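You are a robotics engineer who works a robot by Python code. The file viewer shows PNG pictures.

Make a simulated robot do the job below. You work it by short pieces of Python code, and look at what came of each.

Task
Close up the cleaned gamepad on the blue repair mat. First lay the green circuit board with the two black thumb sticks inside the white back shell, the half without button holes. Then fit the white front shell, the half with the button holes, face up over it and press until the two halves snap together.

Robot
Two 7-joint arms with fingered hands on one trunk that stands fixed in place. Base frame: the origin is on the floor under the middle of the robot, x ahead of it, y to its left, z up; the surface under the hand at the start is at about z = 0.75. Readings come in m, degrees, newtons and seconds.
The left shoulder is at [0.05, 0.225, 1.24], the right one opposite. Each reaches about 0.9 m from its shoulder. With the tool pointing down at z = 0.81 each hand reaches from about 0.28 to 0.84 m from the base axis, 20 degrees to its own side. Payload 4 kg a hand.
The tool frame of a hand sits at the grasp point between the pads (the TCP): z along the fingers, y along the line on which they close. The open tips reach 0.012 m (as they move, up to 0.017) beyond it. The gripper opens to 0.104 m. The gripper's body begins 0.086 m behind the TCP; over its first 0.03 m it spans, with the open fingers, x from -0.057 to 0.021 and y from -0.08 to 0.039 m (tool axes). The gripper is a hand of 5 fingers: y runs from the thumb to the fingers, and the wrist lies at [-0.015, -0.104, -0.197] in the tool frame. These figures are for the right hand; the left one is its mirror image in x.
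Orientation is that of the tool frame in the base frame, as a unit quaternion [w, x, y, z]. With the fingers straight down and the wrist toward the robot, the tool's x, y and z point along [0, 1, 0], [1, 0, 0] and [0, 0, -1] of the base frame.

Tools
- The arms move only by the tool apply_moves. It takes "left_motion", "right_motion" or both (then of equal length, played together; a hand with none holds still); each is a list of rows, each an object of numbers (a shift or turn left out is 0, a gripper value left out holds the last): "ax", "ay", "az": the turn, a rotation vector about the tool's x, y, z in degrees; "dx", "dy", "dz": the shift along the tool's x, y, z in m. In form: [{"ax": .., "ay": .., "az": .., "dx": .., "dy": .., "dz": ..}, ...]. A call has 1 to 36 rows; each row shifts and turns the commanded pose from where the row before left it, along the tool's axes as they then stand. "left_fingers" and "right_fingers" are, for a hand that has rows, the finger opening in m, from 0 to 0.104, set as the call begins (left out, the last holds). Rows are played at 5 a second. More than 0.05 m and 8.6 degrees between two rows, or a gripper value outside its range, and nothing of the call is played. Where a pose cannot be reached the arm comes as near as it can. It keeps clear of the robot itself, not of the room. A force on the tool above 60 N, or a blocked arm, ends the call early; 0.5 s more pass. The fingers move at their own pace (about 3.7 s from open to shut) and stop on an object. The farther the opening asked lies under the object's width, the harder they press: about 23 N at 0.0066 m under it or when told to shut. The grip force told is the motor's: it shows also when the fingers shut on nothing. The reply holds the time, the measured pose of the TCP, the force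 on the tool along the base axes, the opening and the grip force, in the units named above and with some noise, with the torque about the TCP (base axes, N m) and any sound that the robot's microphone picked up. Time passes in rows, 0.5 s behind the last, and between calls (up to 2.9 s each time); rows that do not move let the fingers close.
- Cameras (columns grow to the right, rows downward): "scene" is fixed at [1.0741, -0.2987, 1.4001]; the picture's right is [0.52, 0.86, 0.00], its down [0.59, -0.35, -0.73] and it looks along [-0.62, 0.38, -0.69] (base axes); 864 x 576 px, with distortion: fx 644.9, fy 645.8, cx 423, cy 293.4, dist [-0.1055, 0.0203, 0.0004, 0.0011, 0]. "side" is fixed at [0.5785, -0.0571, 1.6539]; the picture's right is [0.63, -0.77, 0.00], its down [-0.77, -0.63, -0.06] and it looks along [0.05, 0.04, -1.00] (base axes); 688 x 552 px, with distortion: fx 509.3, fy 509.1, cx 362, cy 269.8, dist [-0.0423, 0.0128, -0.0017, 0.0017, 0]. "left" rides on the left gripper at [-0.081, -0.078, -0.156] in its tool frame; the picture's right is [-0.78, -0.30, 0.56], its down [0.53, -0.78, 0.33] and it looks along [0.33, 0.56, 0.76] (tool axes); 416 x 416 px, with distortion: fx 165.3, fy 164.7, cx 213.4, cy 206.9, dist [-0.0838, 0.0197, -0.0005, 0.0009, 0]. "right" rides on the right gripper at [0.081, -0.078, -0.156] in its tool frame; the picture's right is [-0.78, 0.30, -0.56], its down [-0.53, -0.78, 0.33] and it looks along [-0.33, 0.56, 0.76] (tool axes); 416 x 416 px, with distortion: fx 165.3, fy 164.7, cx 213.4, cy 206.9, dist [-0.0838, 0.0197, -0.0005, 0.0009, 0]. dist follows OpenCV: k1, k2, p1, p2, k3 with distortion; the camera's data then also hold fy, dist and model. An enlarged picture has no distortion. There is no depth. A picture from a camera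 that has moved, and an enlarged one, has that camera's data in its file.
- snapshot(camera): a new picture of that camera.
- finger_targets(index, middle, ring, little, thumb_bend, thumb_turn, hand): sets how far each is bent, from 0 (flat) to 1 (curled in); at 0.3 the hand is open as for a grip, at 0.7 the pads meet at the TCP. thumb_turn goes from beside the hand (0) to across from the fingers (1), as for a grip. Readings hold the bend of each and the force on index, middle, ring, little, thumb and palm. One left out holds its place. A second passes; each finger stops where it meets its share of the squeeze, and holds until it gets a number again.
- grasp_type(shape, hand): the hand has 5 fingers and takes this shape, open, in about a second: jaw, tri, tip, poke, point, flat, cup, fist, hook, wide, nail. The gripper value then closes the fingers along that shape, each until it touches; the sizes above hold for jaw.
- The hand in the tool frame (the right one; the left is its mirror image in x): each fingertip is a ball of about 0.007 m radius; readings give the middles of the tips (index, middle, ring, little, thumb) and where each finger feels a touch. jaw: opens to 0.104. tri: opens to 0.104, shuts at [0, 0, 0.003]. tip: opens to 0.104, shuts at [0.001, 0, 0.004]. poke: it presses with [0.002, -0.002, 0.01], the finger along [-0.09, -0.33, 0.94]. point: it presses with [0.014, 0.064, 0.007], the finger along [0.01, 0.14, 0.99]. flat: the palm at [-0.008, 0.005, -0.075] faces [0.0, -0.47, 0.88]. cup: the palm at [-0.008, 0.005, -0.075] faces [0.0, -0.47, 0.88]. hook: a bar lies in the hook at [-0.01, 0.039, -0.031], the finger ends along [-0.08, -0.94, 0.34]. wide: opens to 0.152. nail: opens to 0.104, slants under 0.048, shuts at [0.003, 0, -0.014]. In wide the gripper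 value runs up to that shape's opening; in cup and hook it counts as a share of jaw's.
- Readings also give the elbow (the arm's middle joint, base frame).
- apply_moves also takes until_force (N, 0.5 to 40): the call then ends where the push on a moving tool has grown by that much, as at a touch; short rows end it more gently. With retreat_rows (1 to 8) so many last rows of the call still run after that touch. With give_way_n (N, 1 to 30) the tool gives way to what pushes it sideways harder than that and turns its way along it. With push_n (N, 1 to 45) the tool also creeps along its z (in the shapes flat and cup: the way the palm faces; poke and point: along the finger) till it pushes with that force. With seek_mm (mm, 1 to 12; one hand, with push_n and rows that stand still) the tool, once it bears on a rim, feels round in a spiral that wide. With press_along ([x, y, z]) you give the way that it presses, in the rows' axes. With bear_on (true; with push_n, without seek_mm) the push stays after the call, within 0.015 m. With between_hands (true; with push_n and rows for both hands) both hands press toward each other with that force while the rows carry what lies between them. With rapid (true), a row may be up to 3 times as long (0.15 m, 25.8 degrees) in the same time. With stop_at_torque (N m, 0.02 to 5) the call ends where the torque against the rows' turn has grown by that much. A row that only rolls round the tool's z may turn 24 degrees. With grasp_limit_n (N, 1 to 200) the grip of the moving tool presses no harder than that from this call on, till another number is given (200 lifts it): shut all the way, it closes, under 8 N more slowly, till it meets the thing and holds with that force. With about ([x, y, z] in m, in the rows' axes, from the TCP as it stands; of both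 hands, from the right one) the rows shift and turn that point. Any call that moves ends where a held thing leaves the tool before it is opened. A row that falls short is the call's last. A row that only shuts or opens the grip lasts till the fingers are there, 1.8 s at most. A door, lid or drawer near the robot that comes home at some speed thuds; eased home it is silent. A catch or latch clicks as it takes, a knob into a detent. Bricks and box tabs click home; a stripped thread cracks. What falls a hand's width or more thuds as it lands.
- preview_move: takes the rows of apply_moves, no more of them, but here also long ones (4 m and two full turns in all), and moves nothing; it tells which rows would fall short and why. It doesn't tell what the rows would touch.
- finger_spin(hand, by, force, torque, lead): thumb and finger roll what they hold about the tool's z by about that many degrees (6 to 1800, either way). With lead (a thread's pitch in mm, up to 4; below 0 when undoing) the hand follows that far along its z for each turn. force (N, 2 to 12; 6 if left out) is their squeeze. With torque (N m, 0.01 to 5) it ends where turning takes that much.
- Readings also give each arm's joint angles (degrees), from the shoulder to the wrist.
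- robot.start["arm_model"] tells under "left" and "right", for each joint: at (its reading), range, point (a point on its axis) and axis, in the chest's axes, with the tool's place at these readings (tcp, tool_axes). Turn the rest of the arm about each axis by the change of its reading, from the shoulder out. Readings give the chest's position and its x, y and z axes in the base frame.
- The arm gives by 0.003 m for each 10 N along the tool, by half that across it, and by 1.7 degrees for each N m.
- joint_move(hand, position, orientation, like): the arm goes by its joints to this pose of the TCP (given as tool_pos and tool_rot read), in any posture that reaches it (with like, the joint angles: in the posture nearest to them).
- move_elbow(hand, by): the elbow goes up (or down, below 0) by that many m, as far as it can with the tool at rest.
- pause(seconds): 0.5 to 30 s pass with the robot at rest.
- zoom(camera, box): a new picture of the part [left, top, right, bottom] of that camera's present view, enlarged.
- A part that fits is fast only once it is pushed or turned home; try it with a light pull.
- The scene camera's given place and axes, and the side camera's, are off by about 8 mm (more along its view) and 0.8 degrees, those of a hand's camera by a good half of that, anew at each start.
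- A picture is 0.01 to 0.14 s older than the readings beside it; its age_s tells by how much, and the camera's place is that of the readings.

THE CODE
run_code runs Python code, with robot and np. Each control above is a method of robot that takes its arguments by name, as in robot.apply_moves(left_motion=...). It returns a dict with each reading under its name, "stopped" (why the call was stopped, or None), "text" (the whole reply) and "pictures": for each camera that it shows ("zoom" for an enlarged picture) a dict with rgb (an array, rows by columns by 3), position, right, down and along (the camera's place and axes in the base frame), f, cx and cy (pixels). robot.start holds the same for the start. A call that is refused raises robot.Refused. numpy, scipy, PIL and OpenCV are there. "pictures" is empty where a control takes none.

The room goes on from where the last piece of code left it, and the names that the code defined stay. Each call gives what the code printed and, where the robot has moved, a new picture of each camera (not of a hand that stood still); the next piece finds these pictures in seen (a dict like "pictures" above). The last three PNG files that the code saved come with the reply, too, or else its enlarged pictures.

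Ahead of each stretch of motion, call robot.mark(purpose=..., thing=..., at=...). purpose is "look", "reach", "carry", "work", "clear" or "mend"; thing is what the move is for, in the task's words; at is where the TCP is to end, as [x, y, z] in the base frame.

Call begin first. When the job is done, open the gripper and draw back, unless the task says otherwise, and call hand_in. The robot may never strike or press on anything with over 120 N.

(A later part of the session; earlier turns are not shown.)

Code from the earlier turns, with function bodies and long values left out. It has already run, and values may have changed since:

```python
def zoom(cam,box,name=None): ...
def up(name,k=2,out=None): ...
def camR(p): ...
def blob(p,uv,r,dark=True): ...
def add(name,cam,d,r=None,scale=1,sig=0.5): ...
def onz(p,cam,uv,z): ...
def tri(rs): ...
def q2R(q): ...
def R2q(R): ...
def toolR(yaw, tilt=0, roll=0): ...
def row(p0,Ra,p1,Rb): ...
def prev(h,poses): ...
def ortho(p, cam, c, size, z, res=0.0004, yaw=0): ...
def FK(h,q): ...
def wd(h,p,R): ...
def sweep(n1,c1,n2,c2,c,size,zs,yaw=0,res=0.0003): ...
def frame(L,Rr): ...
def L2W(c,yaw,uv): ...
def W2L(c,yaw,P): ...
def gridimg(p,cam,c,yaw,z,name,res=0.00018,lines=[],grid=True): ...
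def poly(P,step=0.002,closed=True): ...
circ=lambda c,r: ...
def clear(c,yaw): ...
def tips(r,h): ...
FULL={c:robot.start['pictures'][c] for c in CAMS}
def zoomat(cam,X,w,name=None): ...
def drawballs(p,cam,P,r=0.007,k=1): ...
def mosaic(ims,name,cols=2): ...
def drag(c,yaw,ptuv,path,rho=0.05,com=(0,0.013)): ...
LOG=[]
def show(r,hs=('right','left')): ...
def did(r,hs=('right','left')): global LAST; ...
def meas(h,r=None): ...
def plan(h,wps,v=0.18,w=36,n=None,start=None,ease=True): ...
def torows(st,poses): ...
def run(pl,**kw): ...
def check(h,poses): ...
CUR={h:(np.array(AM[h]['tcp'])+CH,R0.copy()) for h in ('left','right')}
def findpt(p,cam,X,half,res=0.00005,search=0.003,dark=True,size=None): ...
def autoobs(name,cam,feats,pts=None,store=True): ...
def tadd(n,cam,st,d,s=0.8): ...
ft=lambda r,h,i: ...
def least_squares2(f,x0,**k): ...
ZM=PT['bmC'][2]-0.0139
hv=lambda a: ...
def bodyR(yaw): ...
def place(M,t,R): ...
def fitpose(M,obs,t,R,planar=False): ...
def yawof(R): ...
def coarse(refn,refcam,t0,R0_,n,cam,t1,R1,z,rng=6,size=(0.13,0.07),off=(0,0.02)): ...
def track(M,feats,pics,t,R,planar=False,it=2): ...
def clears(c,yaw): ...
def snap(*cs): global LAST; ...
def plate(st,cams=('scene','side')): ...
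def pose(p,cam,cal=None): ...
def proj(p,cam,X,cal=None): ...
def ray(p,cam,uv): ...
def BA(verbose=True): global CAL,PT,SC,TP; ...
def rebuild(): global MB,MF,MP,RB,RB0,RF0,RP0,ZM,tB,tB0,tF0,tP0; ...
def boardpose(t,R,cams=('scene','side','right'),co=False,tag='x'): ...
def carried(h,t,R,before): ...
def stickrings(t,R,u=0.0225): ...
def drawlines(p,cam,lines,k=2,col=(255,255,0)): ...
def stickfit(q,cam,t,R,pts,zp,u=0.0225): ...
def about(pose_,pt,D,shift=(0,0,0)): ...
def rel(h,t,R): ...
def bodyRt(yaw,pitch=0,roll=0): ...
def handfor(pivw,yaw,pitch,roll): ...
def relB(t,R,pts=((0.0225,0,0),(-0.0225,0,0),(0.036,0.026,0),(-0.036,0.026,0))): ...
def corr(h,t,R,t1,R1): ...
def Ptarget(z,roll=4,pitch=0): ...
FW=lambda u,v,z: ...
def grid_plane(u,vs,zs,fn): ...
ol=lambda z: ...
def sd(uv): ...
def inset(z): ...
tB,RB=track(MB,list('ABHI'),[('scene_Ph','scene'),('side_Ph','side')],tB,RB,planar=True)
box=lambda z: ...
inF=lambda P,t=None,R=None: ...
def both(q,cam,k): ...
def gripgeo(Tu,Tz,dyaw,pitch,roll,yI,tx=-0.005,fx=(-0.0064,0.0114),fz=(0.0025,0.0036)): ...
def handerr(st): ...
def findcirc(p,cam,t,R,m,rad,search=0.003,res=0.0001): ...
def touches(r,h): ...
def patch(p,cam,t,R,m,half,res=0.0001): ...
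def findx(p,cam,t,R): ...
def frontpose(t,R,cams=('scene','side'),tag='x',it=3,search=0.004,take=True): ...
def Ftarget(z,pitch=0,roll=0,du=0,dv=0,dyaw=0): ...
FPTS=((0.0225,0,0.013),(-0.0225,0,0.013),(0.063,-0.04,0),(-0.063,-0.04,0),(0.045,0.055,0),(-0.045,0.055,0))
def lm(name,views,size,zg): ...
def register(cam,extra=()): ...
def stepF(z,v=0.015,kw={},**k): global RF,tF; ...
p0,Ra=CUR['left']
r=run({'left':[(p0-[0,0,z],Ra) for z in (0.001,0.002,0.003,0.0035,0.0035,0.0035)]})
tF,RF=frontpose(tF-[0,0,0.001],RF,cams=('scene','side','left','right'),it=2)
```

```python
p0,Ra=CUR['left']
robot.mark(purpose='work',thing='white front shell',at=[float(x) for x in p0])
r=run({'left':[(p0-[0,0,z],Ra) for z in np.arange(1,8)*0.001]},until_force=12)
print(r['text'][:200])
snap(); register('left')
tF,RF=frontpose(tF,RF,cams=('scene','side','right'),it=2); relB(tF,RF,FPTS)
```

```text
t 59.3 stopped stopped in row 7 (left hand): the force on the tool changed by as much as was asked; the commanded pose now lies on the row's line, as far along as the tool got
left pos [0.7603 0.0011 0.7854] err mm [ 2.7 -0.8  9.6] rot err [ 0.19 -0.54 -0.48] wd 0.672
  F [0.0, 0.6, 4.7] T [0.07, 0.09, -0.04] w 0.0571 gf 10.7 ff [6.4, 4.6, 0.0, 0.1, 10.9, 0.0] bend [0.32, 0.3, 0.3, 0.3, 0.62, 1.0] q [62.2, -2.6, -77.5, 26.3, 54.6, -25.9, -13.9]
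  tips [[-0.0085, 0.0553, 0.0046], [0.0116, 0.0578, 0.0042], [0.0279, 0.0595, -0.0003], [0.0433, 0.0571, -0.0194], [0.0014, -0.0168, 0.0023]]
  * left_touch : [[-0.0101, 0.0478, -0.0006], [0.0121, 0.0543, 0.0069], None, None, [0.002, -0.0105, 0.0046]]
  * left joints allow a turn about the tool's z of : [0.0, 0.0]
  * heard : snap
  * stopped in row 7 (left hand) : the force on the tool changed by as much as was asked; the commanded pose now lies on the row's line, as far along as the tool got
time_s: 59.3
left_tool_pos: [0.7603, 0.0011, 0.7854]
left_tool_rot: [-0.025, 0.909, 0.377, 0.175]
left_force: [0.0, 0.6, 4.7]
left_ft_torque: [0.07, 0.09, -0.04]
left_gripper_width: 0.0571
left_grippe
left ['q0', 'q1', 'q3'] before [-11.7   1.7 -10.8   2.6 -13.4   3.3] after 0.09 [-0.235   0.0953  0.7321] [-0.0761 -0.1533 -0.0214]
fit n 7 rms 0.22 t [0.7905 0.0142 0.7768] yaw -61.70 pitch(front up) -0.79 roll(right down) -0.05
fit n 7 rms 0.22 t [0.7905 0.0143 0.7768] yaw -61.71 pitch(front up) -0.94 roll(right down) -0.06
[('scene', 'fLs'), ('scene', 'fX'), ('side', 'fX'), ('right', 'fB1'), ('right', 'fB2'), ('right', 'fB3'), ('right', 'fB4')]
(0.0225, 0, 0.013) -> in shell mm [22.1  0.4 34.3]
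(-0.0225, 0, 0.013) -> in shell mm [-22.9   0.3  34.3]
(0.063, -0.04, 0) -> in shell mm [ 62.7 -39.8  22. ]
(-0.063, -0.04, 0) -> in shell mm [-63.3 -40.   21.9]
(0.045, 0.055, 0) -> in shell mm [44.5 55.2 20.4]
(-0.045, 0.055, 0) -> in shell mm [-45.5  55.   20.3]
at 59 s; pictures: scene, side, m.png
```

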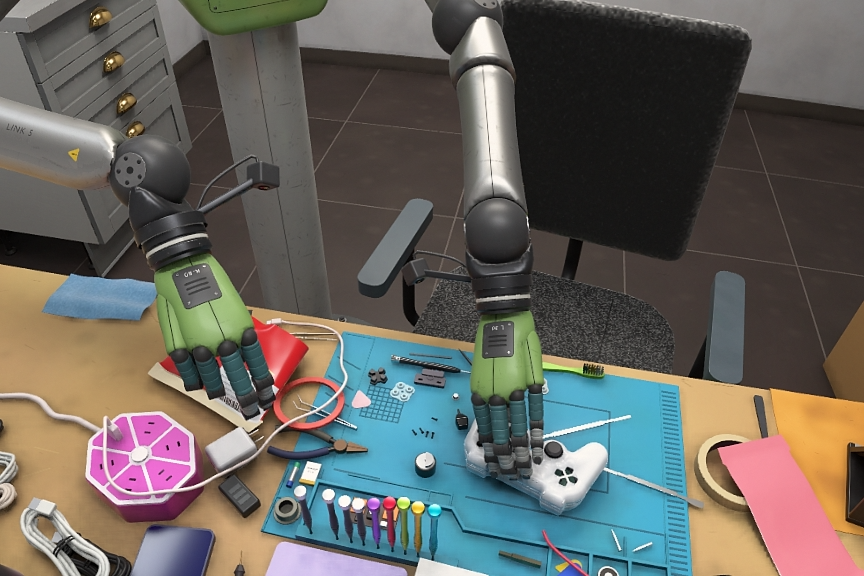

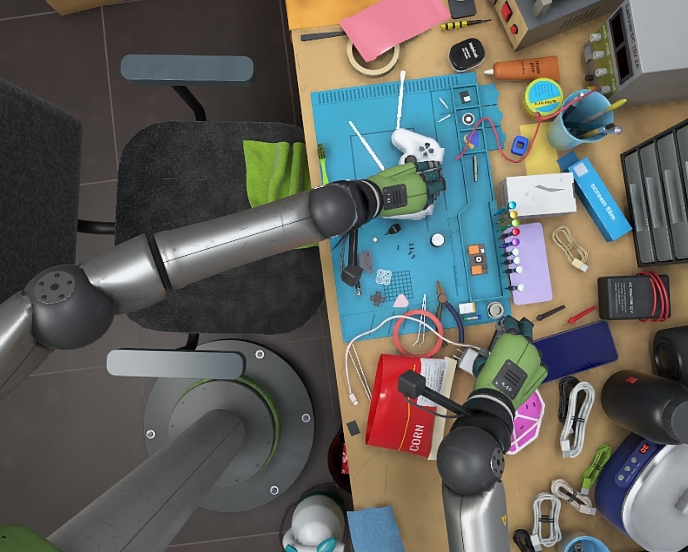

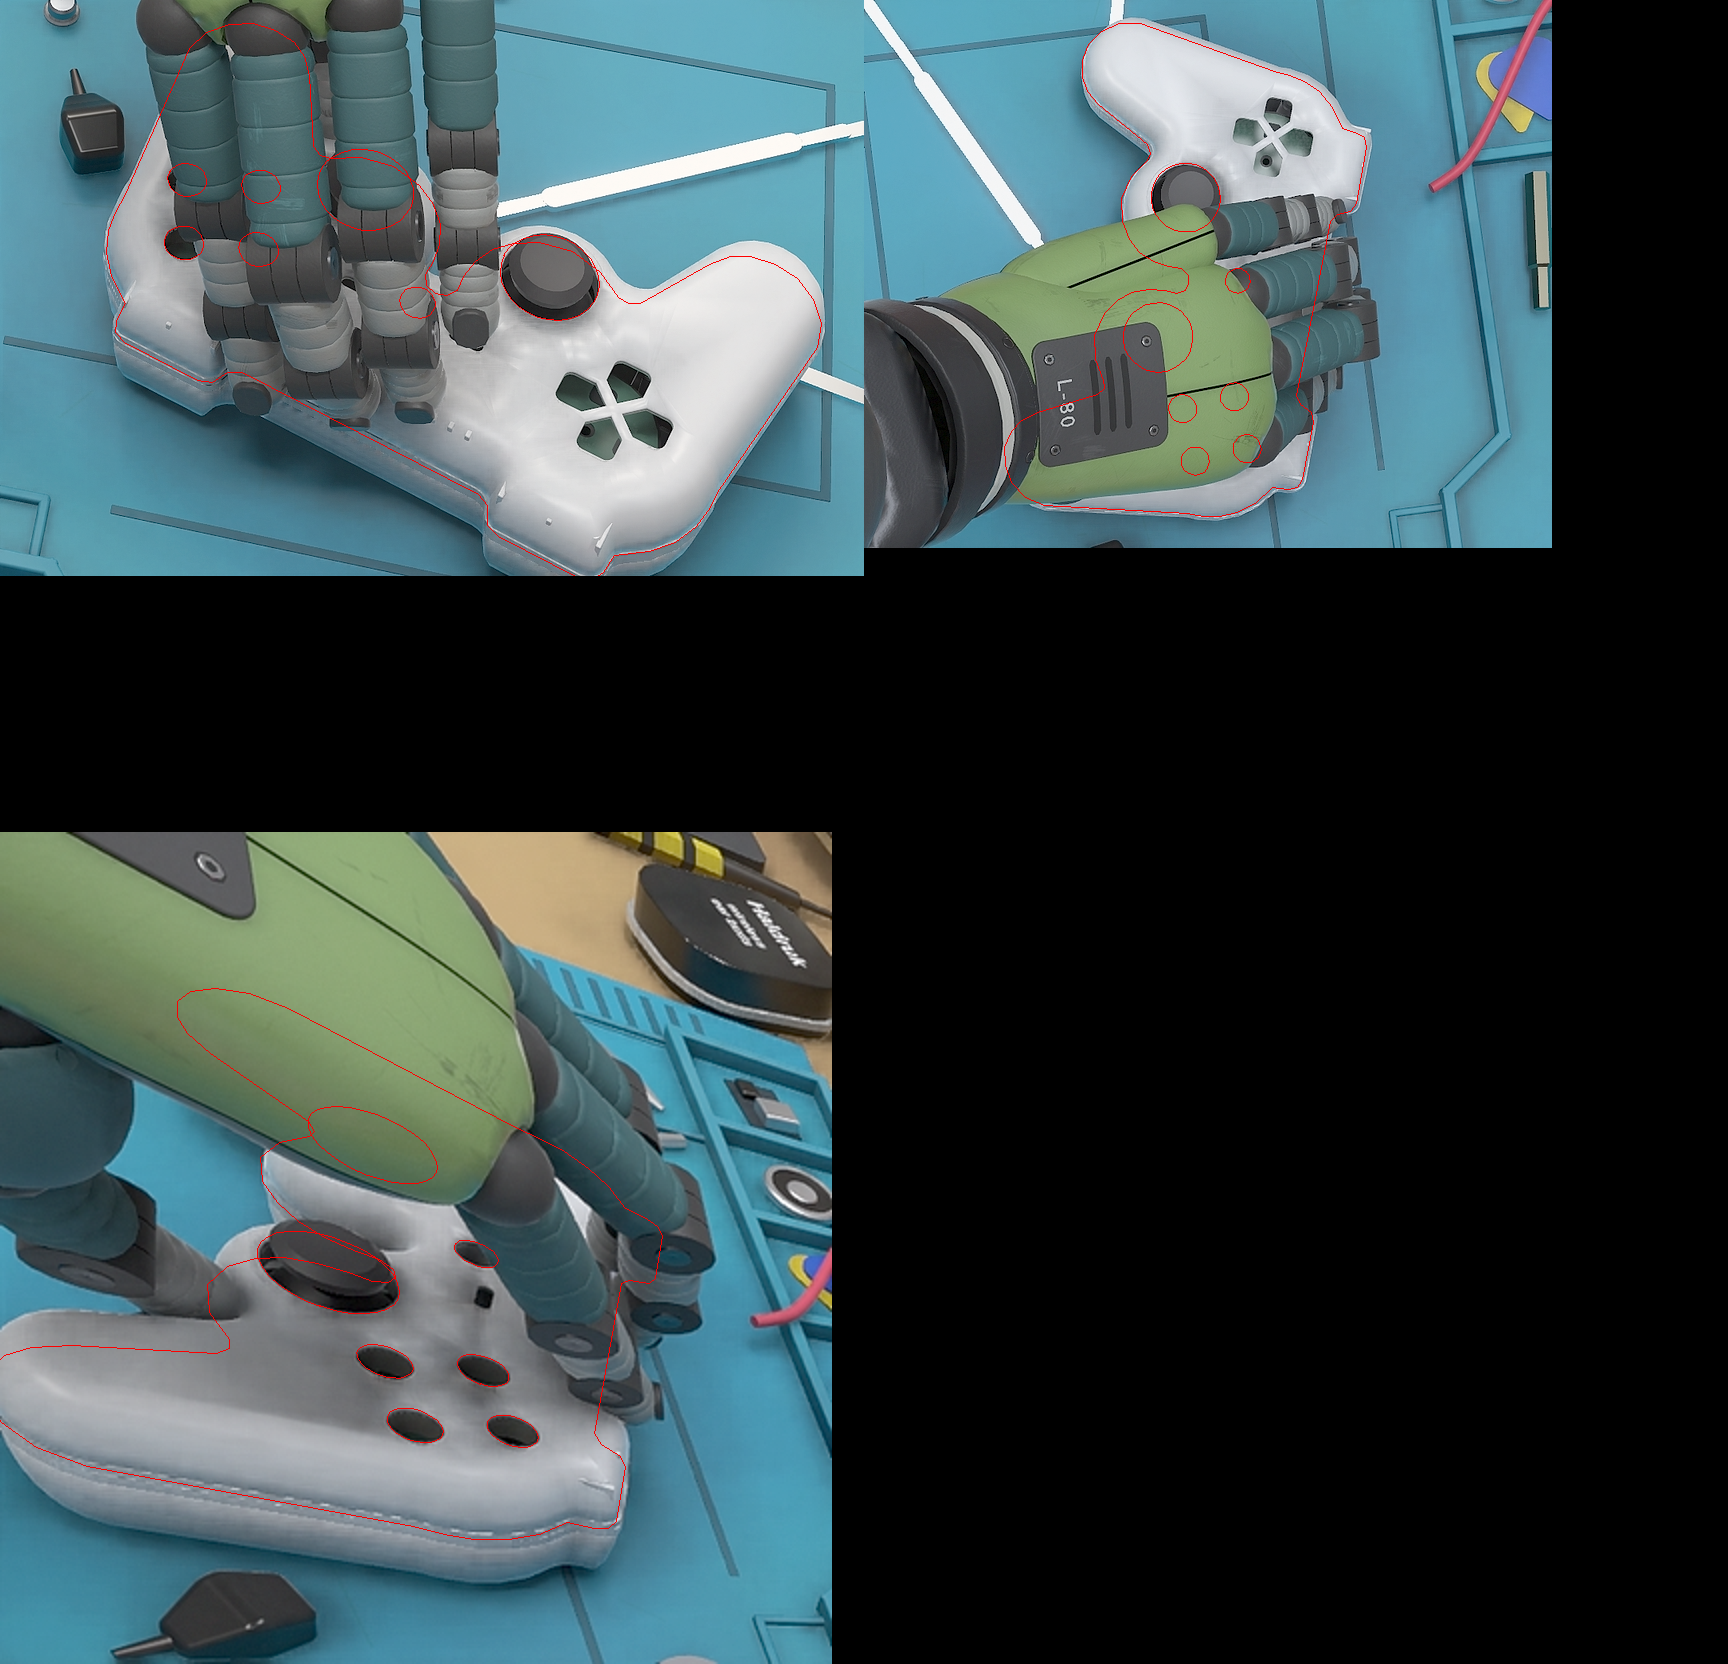

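```python
tFsnap,RFsnap=tF.copy(),RF.copy()
CUR['left']=(np.r_[CUR['left'][0][:2],0.784],Ra)
def seam(tag):
    a=zoomat('right',tB+RB@np.array([0.06,0.01,0.02]),75,'seam_r'+tag); b=zoomat('scene',tB+RB@np.array([-0.005,0.03,0.02]),160,'seam_s'+tag)
    return [drawlines(a,'right',[],2),b['rgb']]
s0=seam('0')
p0=CUR['left'][0]
robot.mark(purpose='work',thing='white front shell',at=[float(x) for x in p0+[0,0,0.008]])
r=run({'left':[(p0+[0,0,z],Ra) for z in (0.002,0.005,0.008,0.008,0.008)]})
snap(); s1=seam('1')
tF,RF=frontpose(tF+[0,0,0.004],RF,cams=('scene','side','right'),it=3); relB(tF,RF,FPTS)
mosaic(s0+s1,'m.png')
```

```text
t 60.3 stopped None
left pos [0.7592 0.0016 0.7923] err mm [ 1.6 -0.3  0.3] rot err [-0.03  0.24  0.25] wd 0.6694
  F [-0.2, 0.0, -0.7] T [0.0, 0.0, 0.01] w 0.0571 gf 9.5 ff [6.5, 3.4, 0.0, 0.0, 9.4, 0.0] bend [0.32, 0.31, 0.3, 0.3, 0.63, 1.0] q [62.6, -1.7, -77.5, 28.4, 53.7, -27.6, -11.9]
  tips [[-0.008, 0.0555, 0.0038], [0.0121, 0.0572, 0.0055], [0.0279, 0.0595, -0.0003], [0.0433, 0.0571, -0.0194], [-0.0004, -0.0168, 0.0032]]
  * left_mean force : [0.26, 0.13, -1.39]
  * left_touch : [[-0.0104, 0.0486, -0.0003], [0.0121, 0.0535, 0.0073], None, None, [0.0001, -0.0119, 0.004]]
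  * right_mean force : [-0.36, 0.19, -0.03]
  * left joints allow a turn about the tool's z of : [0.0, 0.0]
fit n 6 rms 0.06 t [0.7868 0.0144 0.7792] yaw -58.28 pitch(front up) 1.84 roll(right down) -1.19
fit n 8 rms 0.13 t [0.7869 0.0143 0.7789] yaw -58.38 pitch(front up) 1.97 roll(right down) -1.33
fit n 8 rms 0.09 t [0.7869 0.0144 0.779 ] yaw -58.37 pitch(front up) 1.82 roll(right down) -1.32
[('scene', 'fB3'), ('scene', 'fX'), ('side', 'fX'), ('right', 'fB1'), ('right', 'fB2'), ('right', 'fB3'), ('right', 'fB4'), ('right', 'fPS')]
(0.0225, 0, 0.013) -> in shell mm [24.9 -0.8 37. ]
(-0.0225, 0, 0.013) -> in shell mm [-20.   -3.4  36. ]
(0.063, -0.04, 0) -> in shell mm [ 68.1 -37.8  23.7]
(-0.063, -0.04, 0) -> in shell mm [-57.7 -45.3  20.8]
(0.045, 0.055, 0) -> in shell mm [44.4 55.9 26.3]
(-0.045, 0.055, 0) -> in shell mm [-45.5  50.5  24.2]
at 60 s; pictures: scene, left, side, m.png
```

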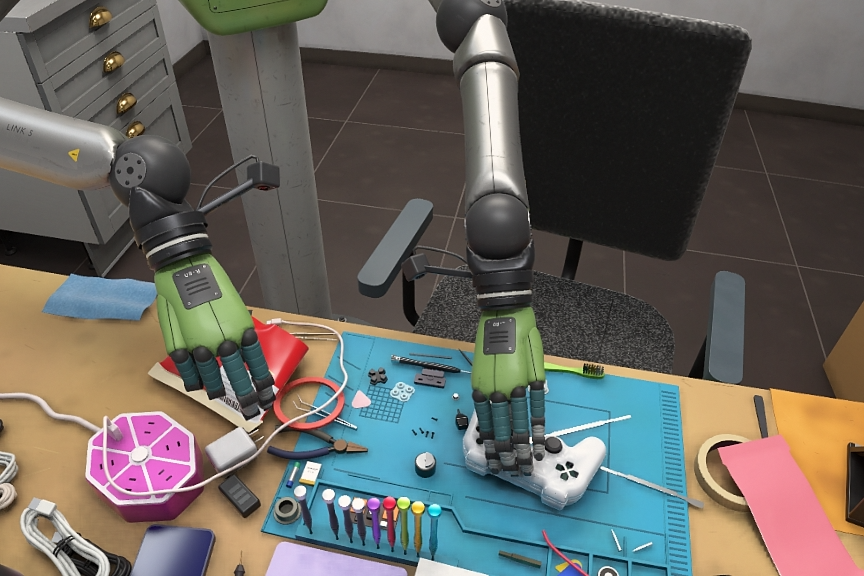

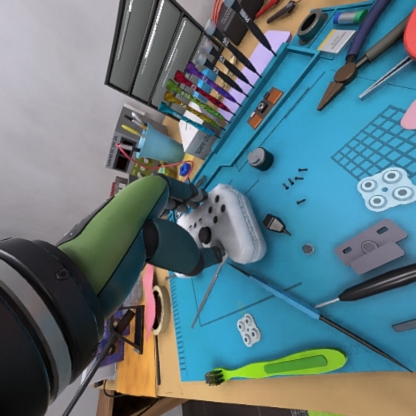

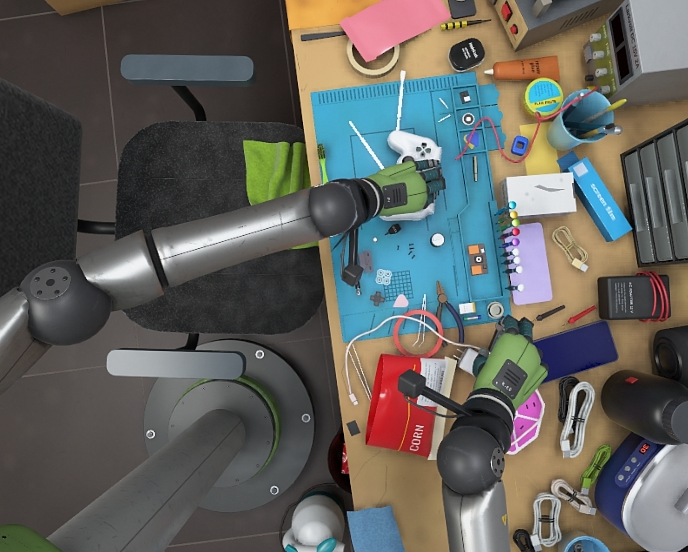

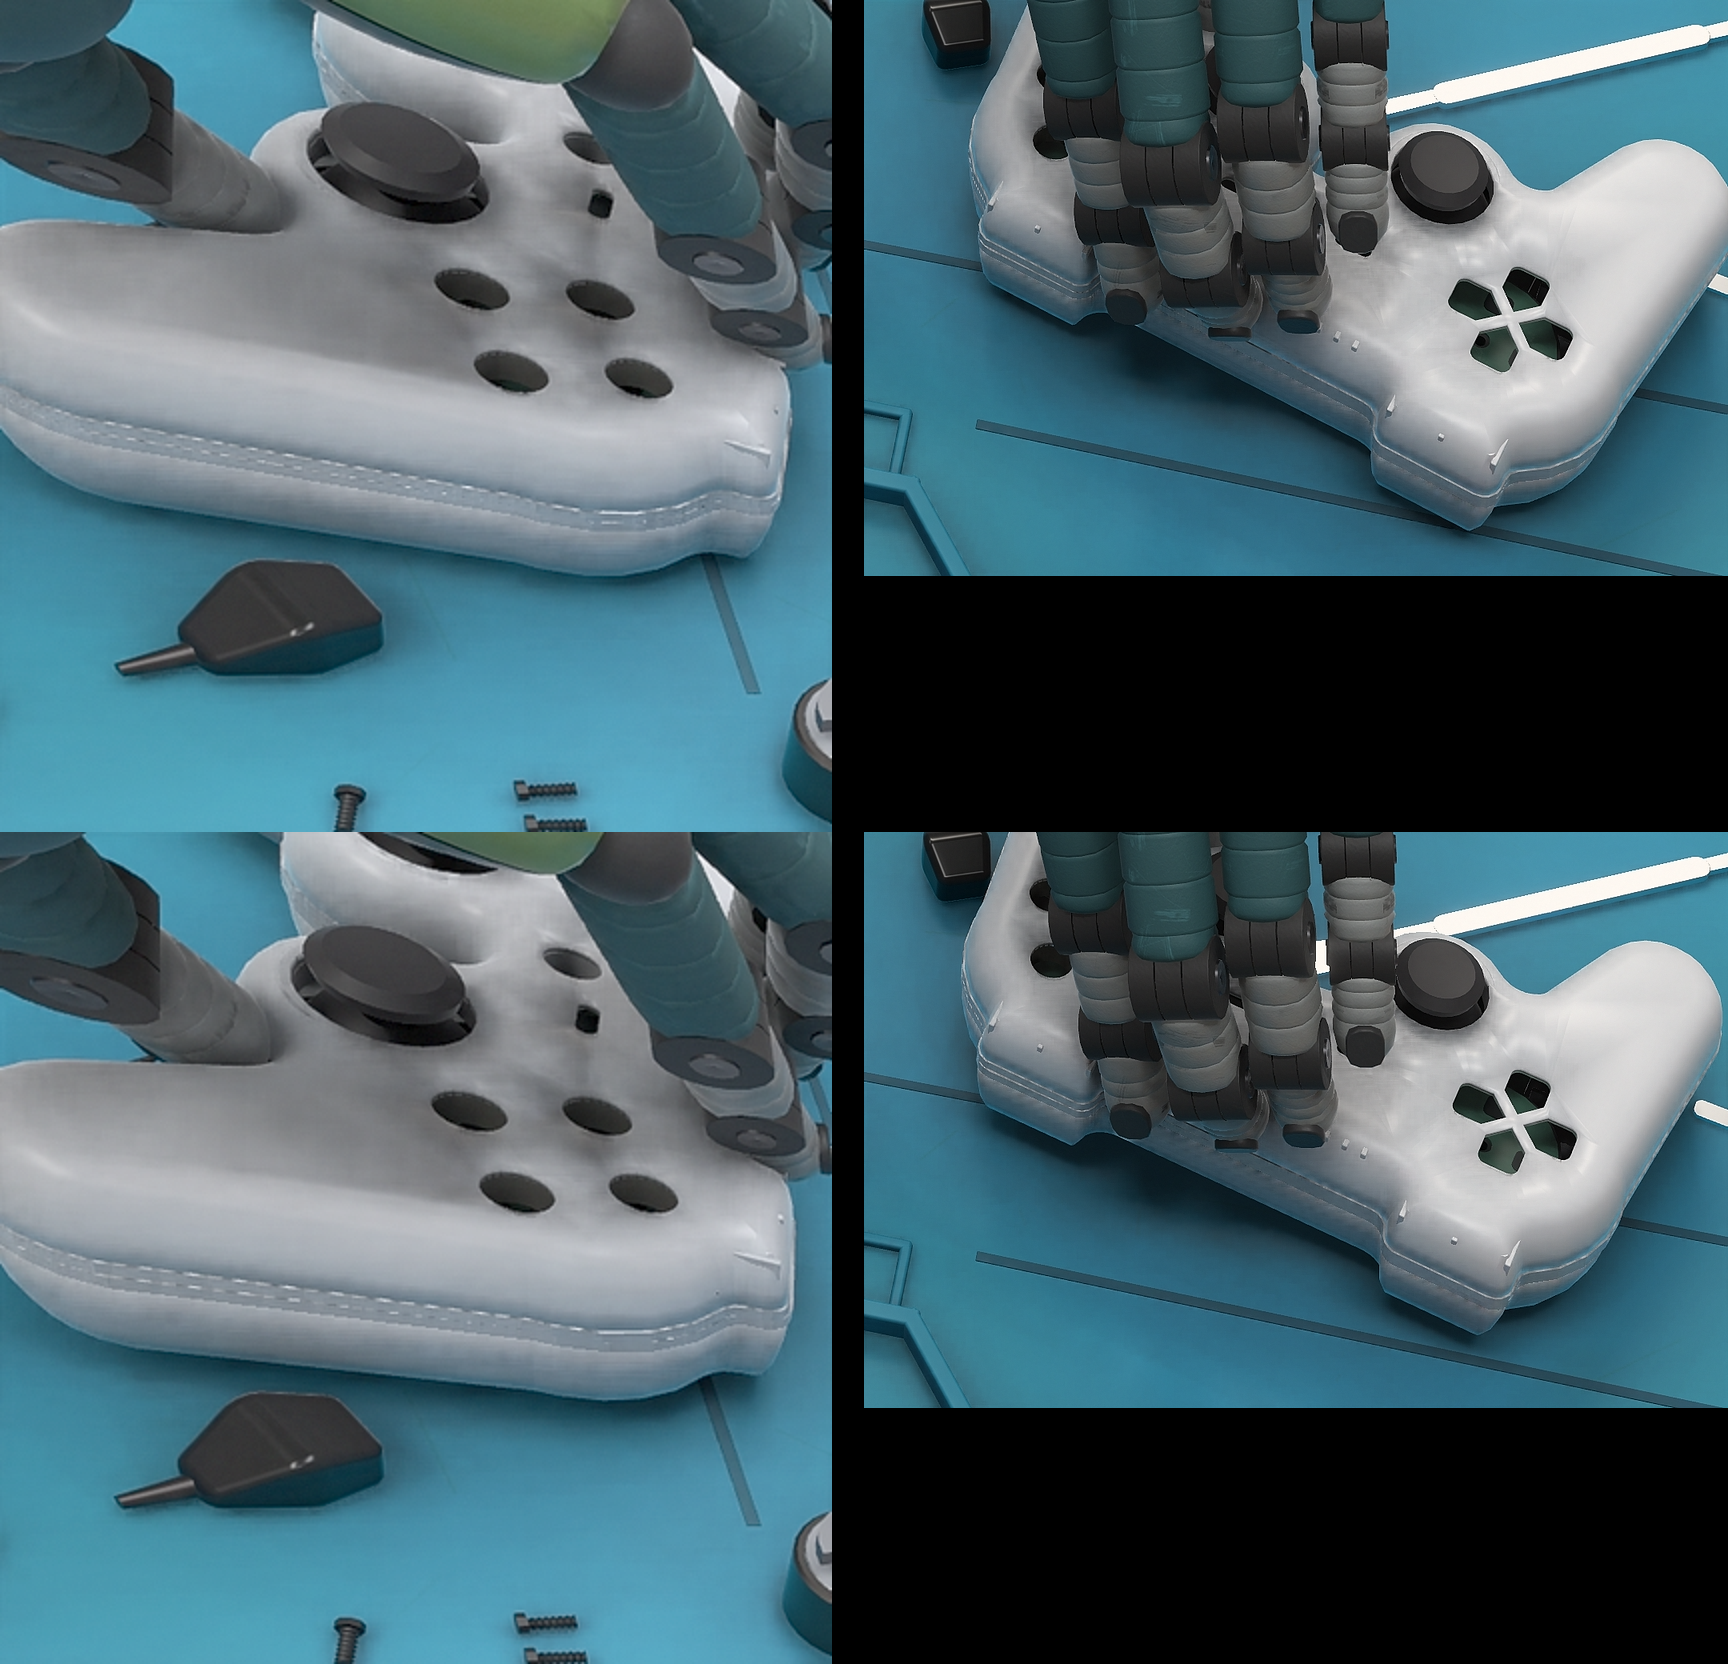

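```python
robot.mark(purpose='carry',thing='gamepad',at=[float(x) for x in p0+[0,0,0.001]])
r=run({'left':[(p0+[0,0,z],Ra) for z in (0.006,0.003,0.001)]})
plpark=np.array([0.62,0.17,0.93]); Rlpark=toolR(-15,8,5)
robot.mark(purpose='clear',thing='gamepad',at=[float(x) for x in plpark])
r=did(robot.finger_targets(index=0.25,middle=0.26,thumb_bend=0.56,hand='left'),('left',))
tF,RF=frontpose(np.r_[tF[:2],tFsnap[2]],bodyR(yawof(RF)),cams=('scene','side','right'),it=3)
print(inF(tips(r,'left'),tF,RF))
```

```text
t 61.1 stopped None
left pos [0.7588 0.0007 0.7876] err mm [ 1.2 -1.2  2.6] rot err [-0.03  0.24  0.25] wd 0.6712
  F [-1.9, 0.5, 4.9] T [0.08, 0.09, 0.04] w 0.0572 gf 11.2 ff [6.3, 4.0, 0.0, 0.0, 12.3, 0.0] bend [0.32, 0.31, 0.3, 0.3, 0.63, 1.0] q [62.4, -2.8, -77.1, 26.0, 54.8, -26.7, -13.8]
  tips [[-0.008, 0.0555, 0.0038], [0.0121, 0.0572, 0.0055], [0.0279, 0.0595, -0.0003], [0.0433, 0.0571, -0.0194], [-0.0004, -0.0168, 0.0032]]
  * left_touch : [[-0.0103, 0.0498, -0.0003], [0.0129, 0.053, 0.0072], None, None, [-0.0005, -0.0116, 0.0044]]
  * left joints allow a turn about the tool's z of : [0.0, 0.0]
t 62.2 stopped None
left pos [0.7598 0.0004 0.7848] err mm [ 2.2 -1.5 -0.2] rot err [0.02 0.13 0.25] wd 0.6731
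  F [0.1, 0.9, -0.1] T [-0.01, -0.03, -0.02] w 0.0773 gf 0.0 ff [0.0, 0.0, 0.0, 0.1, 0.0, 0.0] bend [0.25, 0.26, 0.3, 0.3, 0.58, 1.0] q [62.2, -2.9, -77.0, 25.8, 55.0, -26.4, -14.1]
  tips [[-0.0077, 0.0649, 0.0002], [0.0109, 0.0659, 0.003], [0.0279, 0.0595, -0.0003], [0.0433, 0.0571, -0.0194], [0.0006, -0.0257, 0.003]]
  * left_mean force : [-0.58, 0.17, 1.26]
  * right_mean force : [-0.14, 0.03, -0.12]
fit n 7 rms 0.08 t [0.7874 0.0142 0.7764] yaw -58.20 pitch(front up) -0.06 roll(right down) -0.12
fit n 7 rms 0.02 t [0.7874 0.0142 0.7763] yaw -58.20 pitch(front up) 0.16 roll(right down) -0.14
fit n 7 rms 0.0 t [0.7874 0.0142 0.7763] yaw -58.20 pitch(front up) 0.16 roll(right down) -0.14
[('scene', 'fX'), ('side', 'fX'), ('right', 'fB1'), ('right', 'fB2'), ('right', 'fB3'), ('right', 'fB4'), ('right', 'fPS')]
[[ 23.   62.   10.8]
 [  4.9  58.5  14.4]
 [ -8.1  48.3  22.6]
 [-15.1  42.3  45.5]
 [ 35.  -27.9   3.8]]
at 62 s; pictures: scene, left, side, m.png
```

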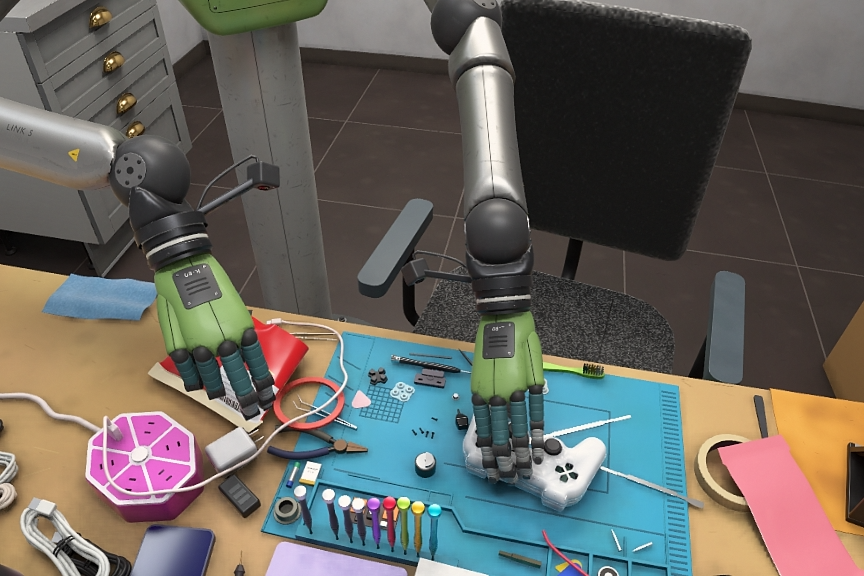

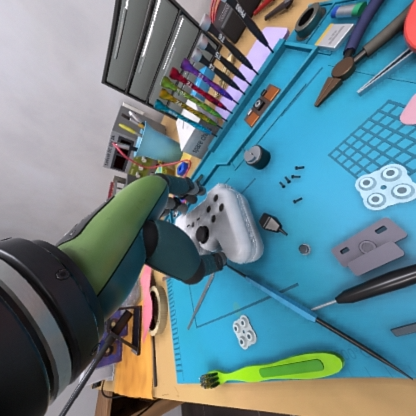

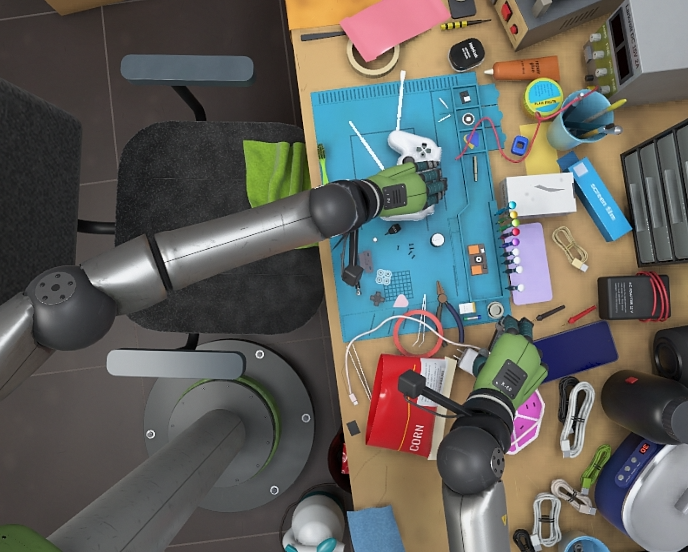

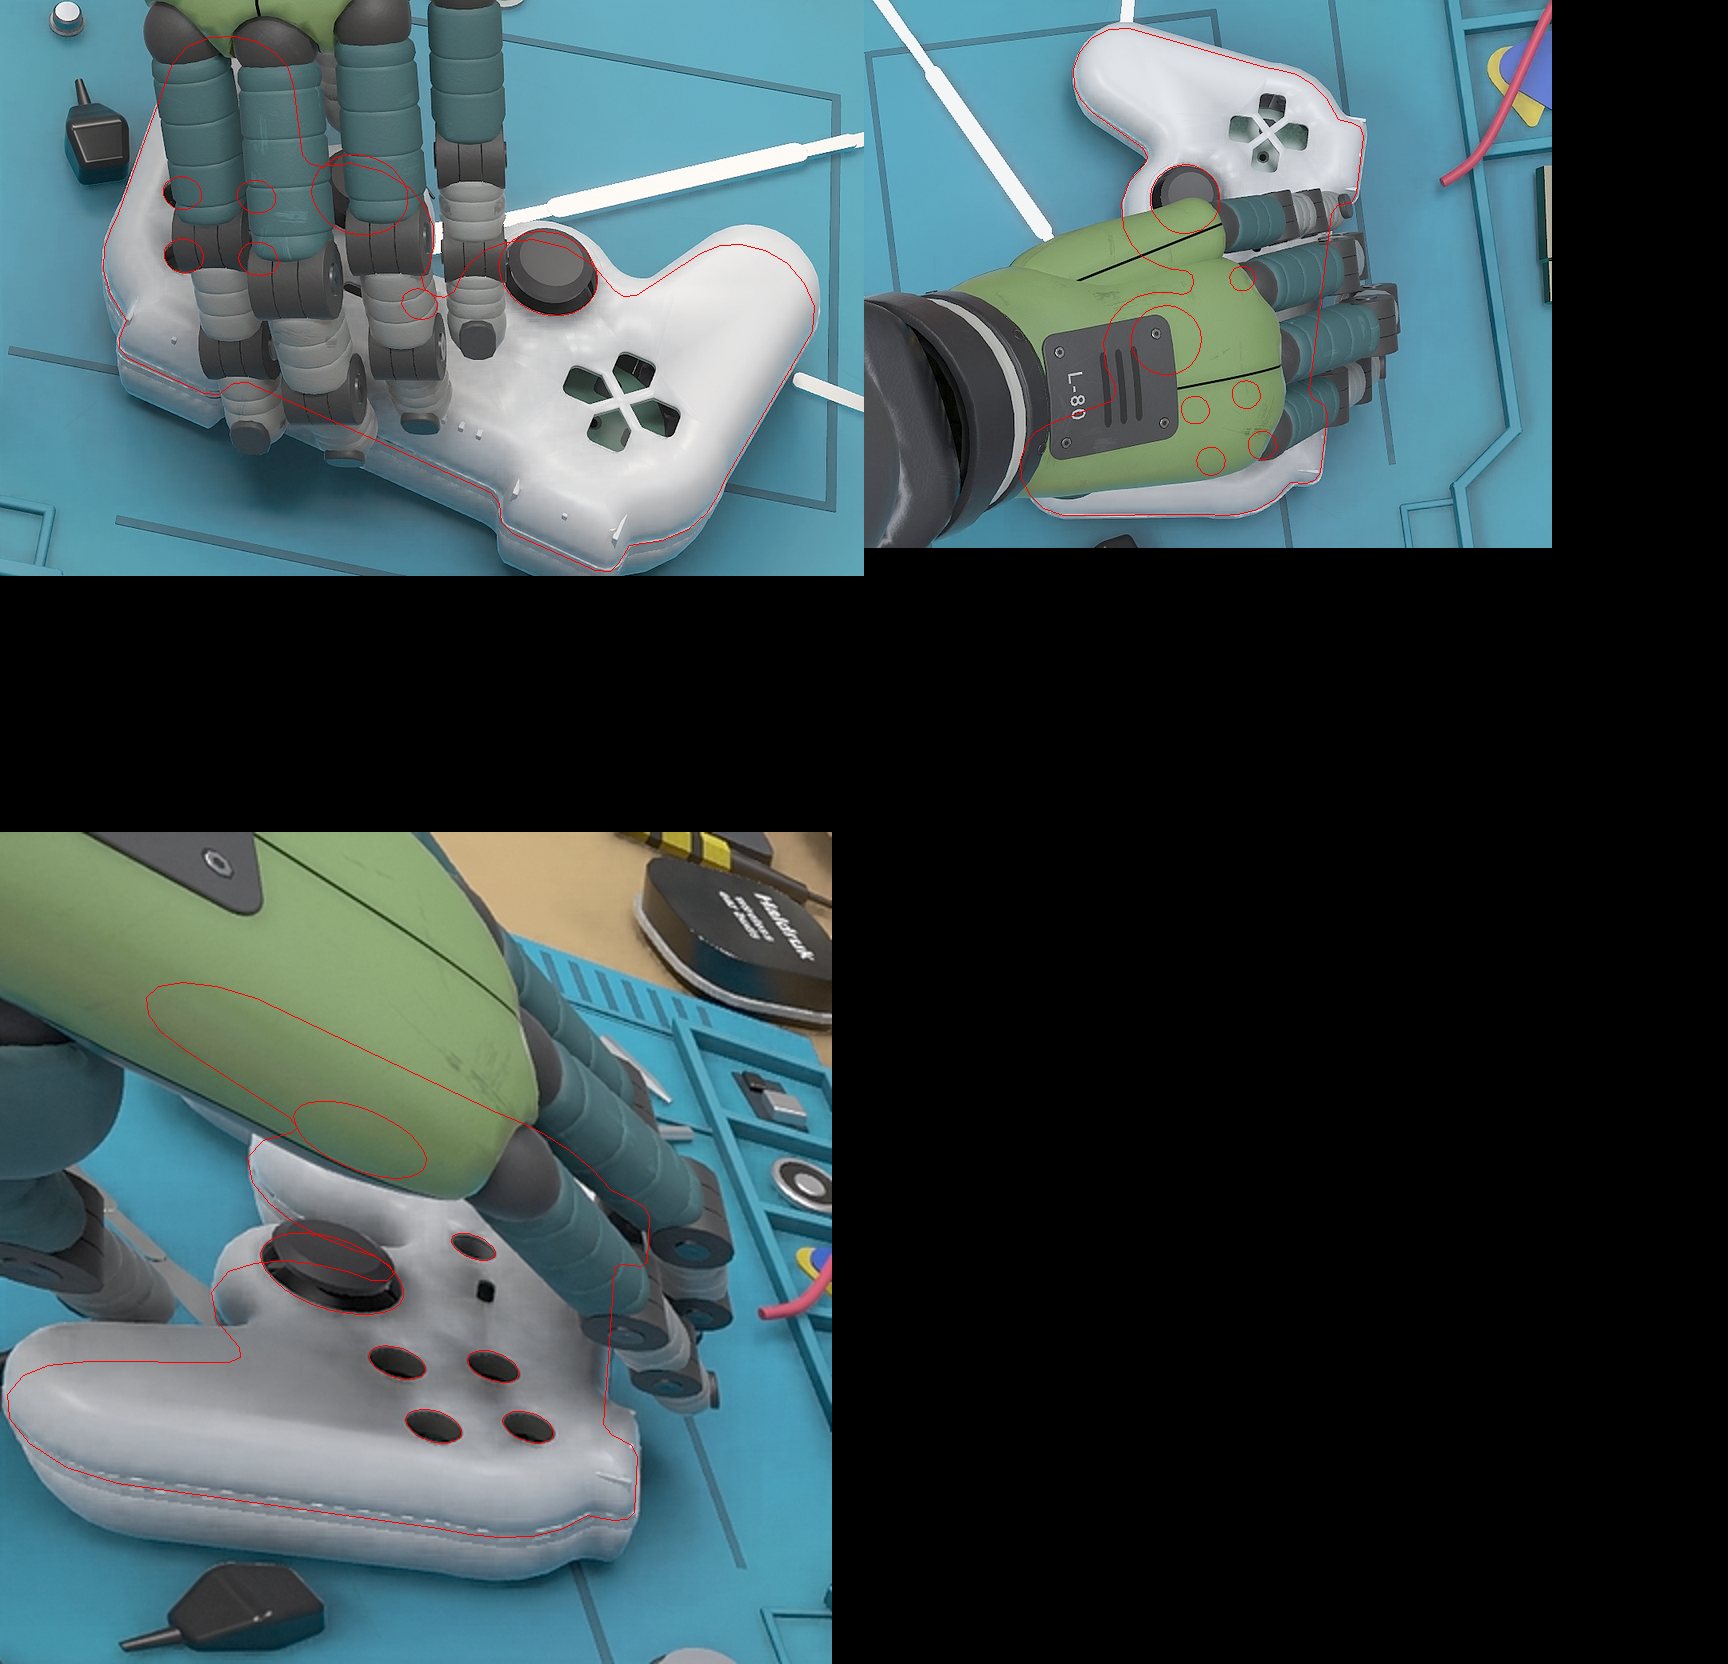

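```python
p0,Ra=CUR['left']
pl=[(p0+[0,0,z],Ra) for z in (0.005,0.016,0.032)]
pl+=plan('left',[(p0+[-0.02,0.015,0.07],Ra),(plpark,Rlpark)],start=pl[-1],v=0.18)[1:]
check('left',pl)
r=run({'left':pl})
snap(); register('left')
tF,RF=frontpose(tF,RF,cams=('scene','side','right'),it=2,tag='z')
print('front rim above mat mm',(tF[2]-ZM)*1e3)
c=tF+RF@np.array([0,0.008,0])
ims=[zoomat('scene',c,165)['rgb'],zoomat('side',c,130,'fin_side')['rgb'],drawlines(zoomat('left',c,115),'left',[],2),drawlines(zoomat('right',c,105),'right',[],2)]
mosaic(ims,'m.png')
snap('side','scene')
d=[np.clip(np.abs(FULL[k]['rgb'].astype(int)-robot.start['pictures'][k]['rgb'].astype(int))*2,0,255).astype(np.uint8) for k in ('scene','side')]
mosaic(d,'diff.png')
print([ (x.get('time_s'),x['heard']) for x in LOG if 'heard' in x])
```

```text
12 rows, max wd 0.6685 every row is in reach
left fingertips at the last pose, as now bent (base frame): [[0.682, 0.146, 0.938], [0.686, 0.164, 0.937], [0.684, 0.182, 0.94], [0.682, 0.196, 0.96], [0.596, 0.177, 0.923]]
t 65.1 stopped None
left pos [0.6199 0.1684 0.9298] err mm [-0.1 -1.6 -0.2] rot err [-0.09 -0.08 -0.19] wd 0.4618
  F [-0.2, -0.8, -0.2] T [0.01, 0.03, -0.02] w 0.0774 gf 0.2 ff [0.0, 0.1, 0.0, 0.0, 0.1, 0.0] bend [0.26, 0.26, 0.3, 0.3, 0.58, 1.0] q [56.3, 43.1, -66.5, 101.4, 33.1, -61.5, 43.4]
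  tips [[-0.0077, 0.0649, 0.0002], [0.0109, 0.0659, 0.003], [0.0279, 0.0595, -0.0003], [0.0433, 0.0571, -0.0194], [0.0006, -0.0257, 0.003]]
  * left joints allow a turn about the tool's z of : [190.0, -80.0]
left ['q0', 'q1', 'q3'] before [ 1.8 -2.4  1.8 -2.4  1.7 -2.4] after 0.12 [ 0.0981 -0.1781 -0.0551] [ 0.0669  0.0498 -0.0559]
fit n 19 rms 2.29 t [0.7873 0.0144 0.7766] yaw -58.23 pitch(front up) -1.07 roll(right down) 0.09
fit n 16 rms 1.59 t [0.7872 0.0146 0.7768] yaw -58.24 pitch(front up) -1.55 roll(right down) 0.14
[('scene', 'fB1'), ('scene', 'fB2'), ('scene', 'fB3'), ('scene', 'fB4'), ('scene', 'fPS'), ('scene', 'fLs'), ('scene', 'fX'), ('side', 'fB2'), ('side', 'fB4'), ('side', 'fPS'), ('side', 'fLs'), ('side', 'fRs'), ('side', 'fX'), ('right', 'fB3'), ('right', 'fB4'), ('right', 'fX')]
front rim above mat mm 21.30759447554076
[(59.3, 'snap')]
at 65 s; pictures: scene, left, side, m.png, diff.png
```

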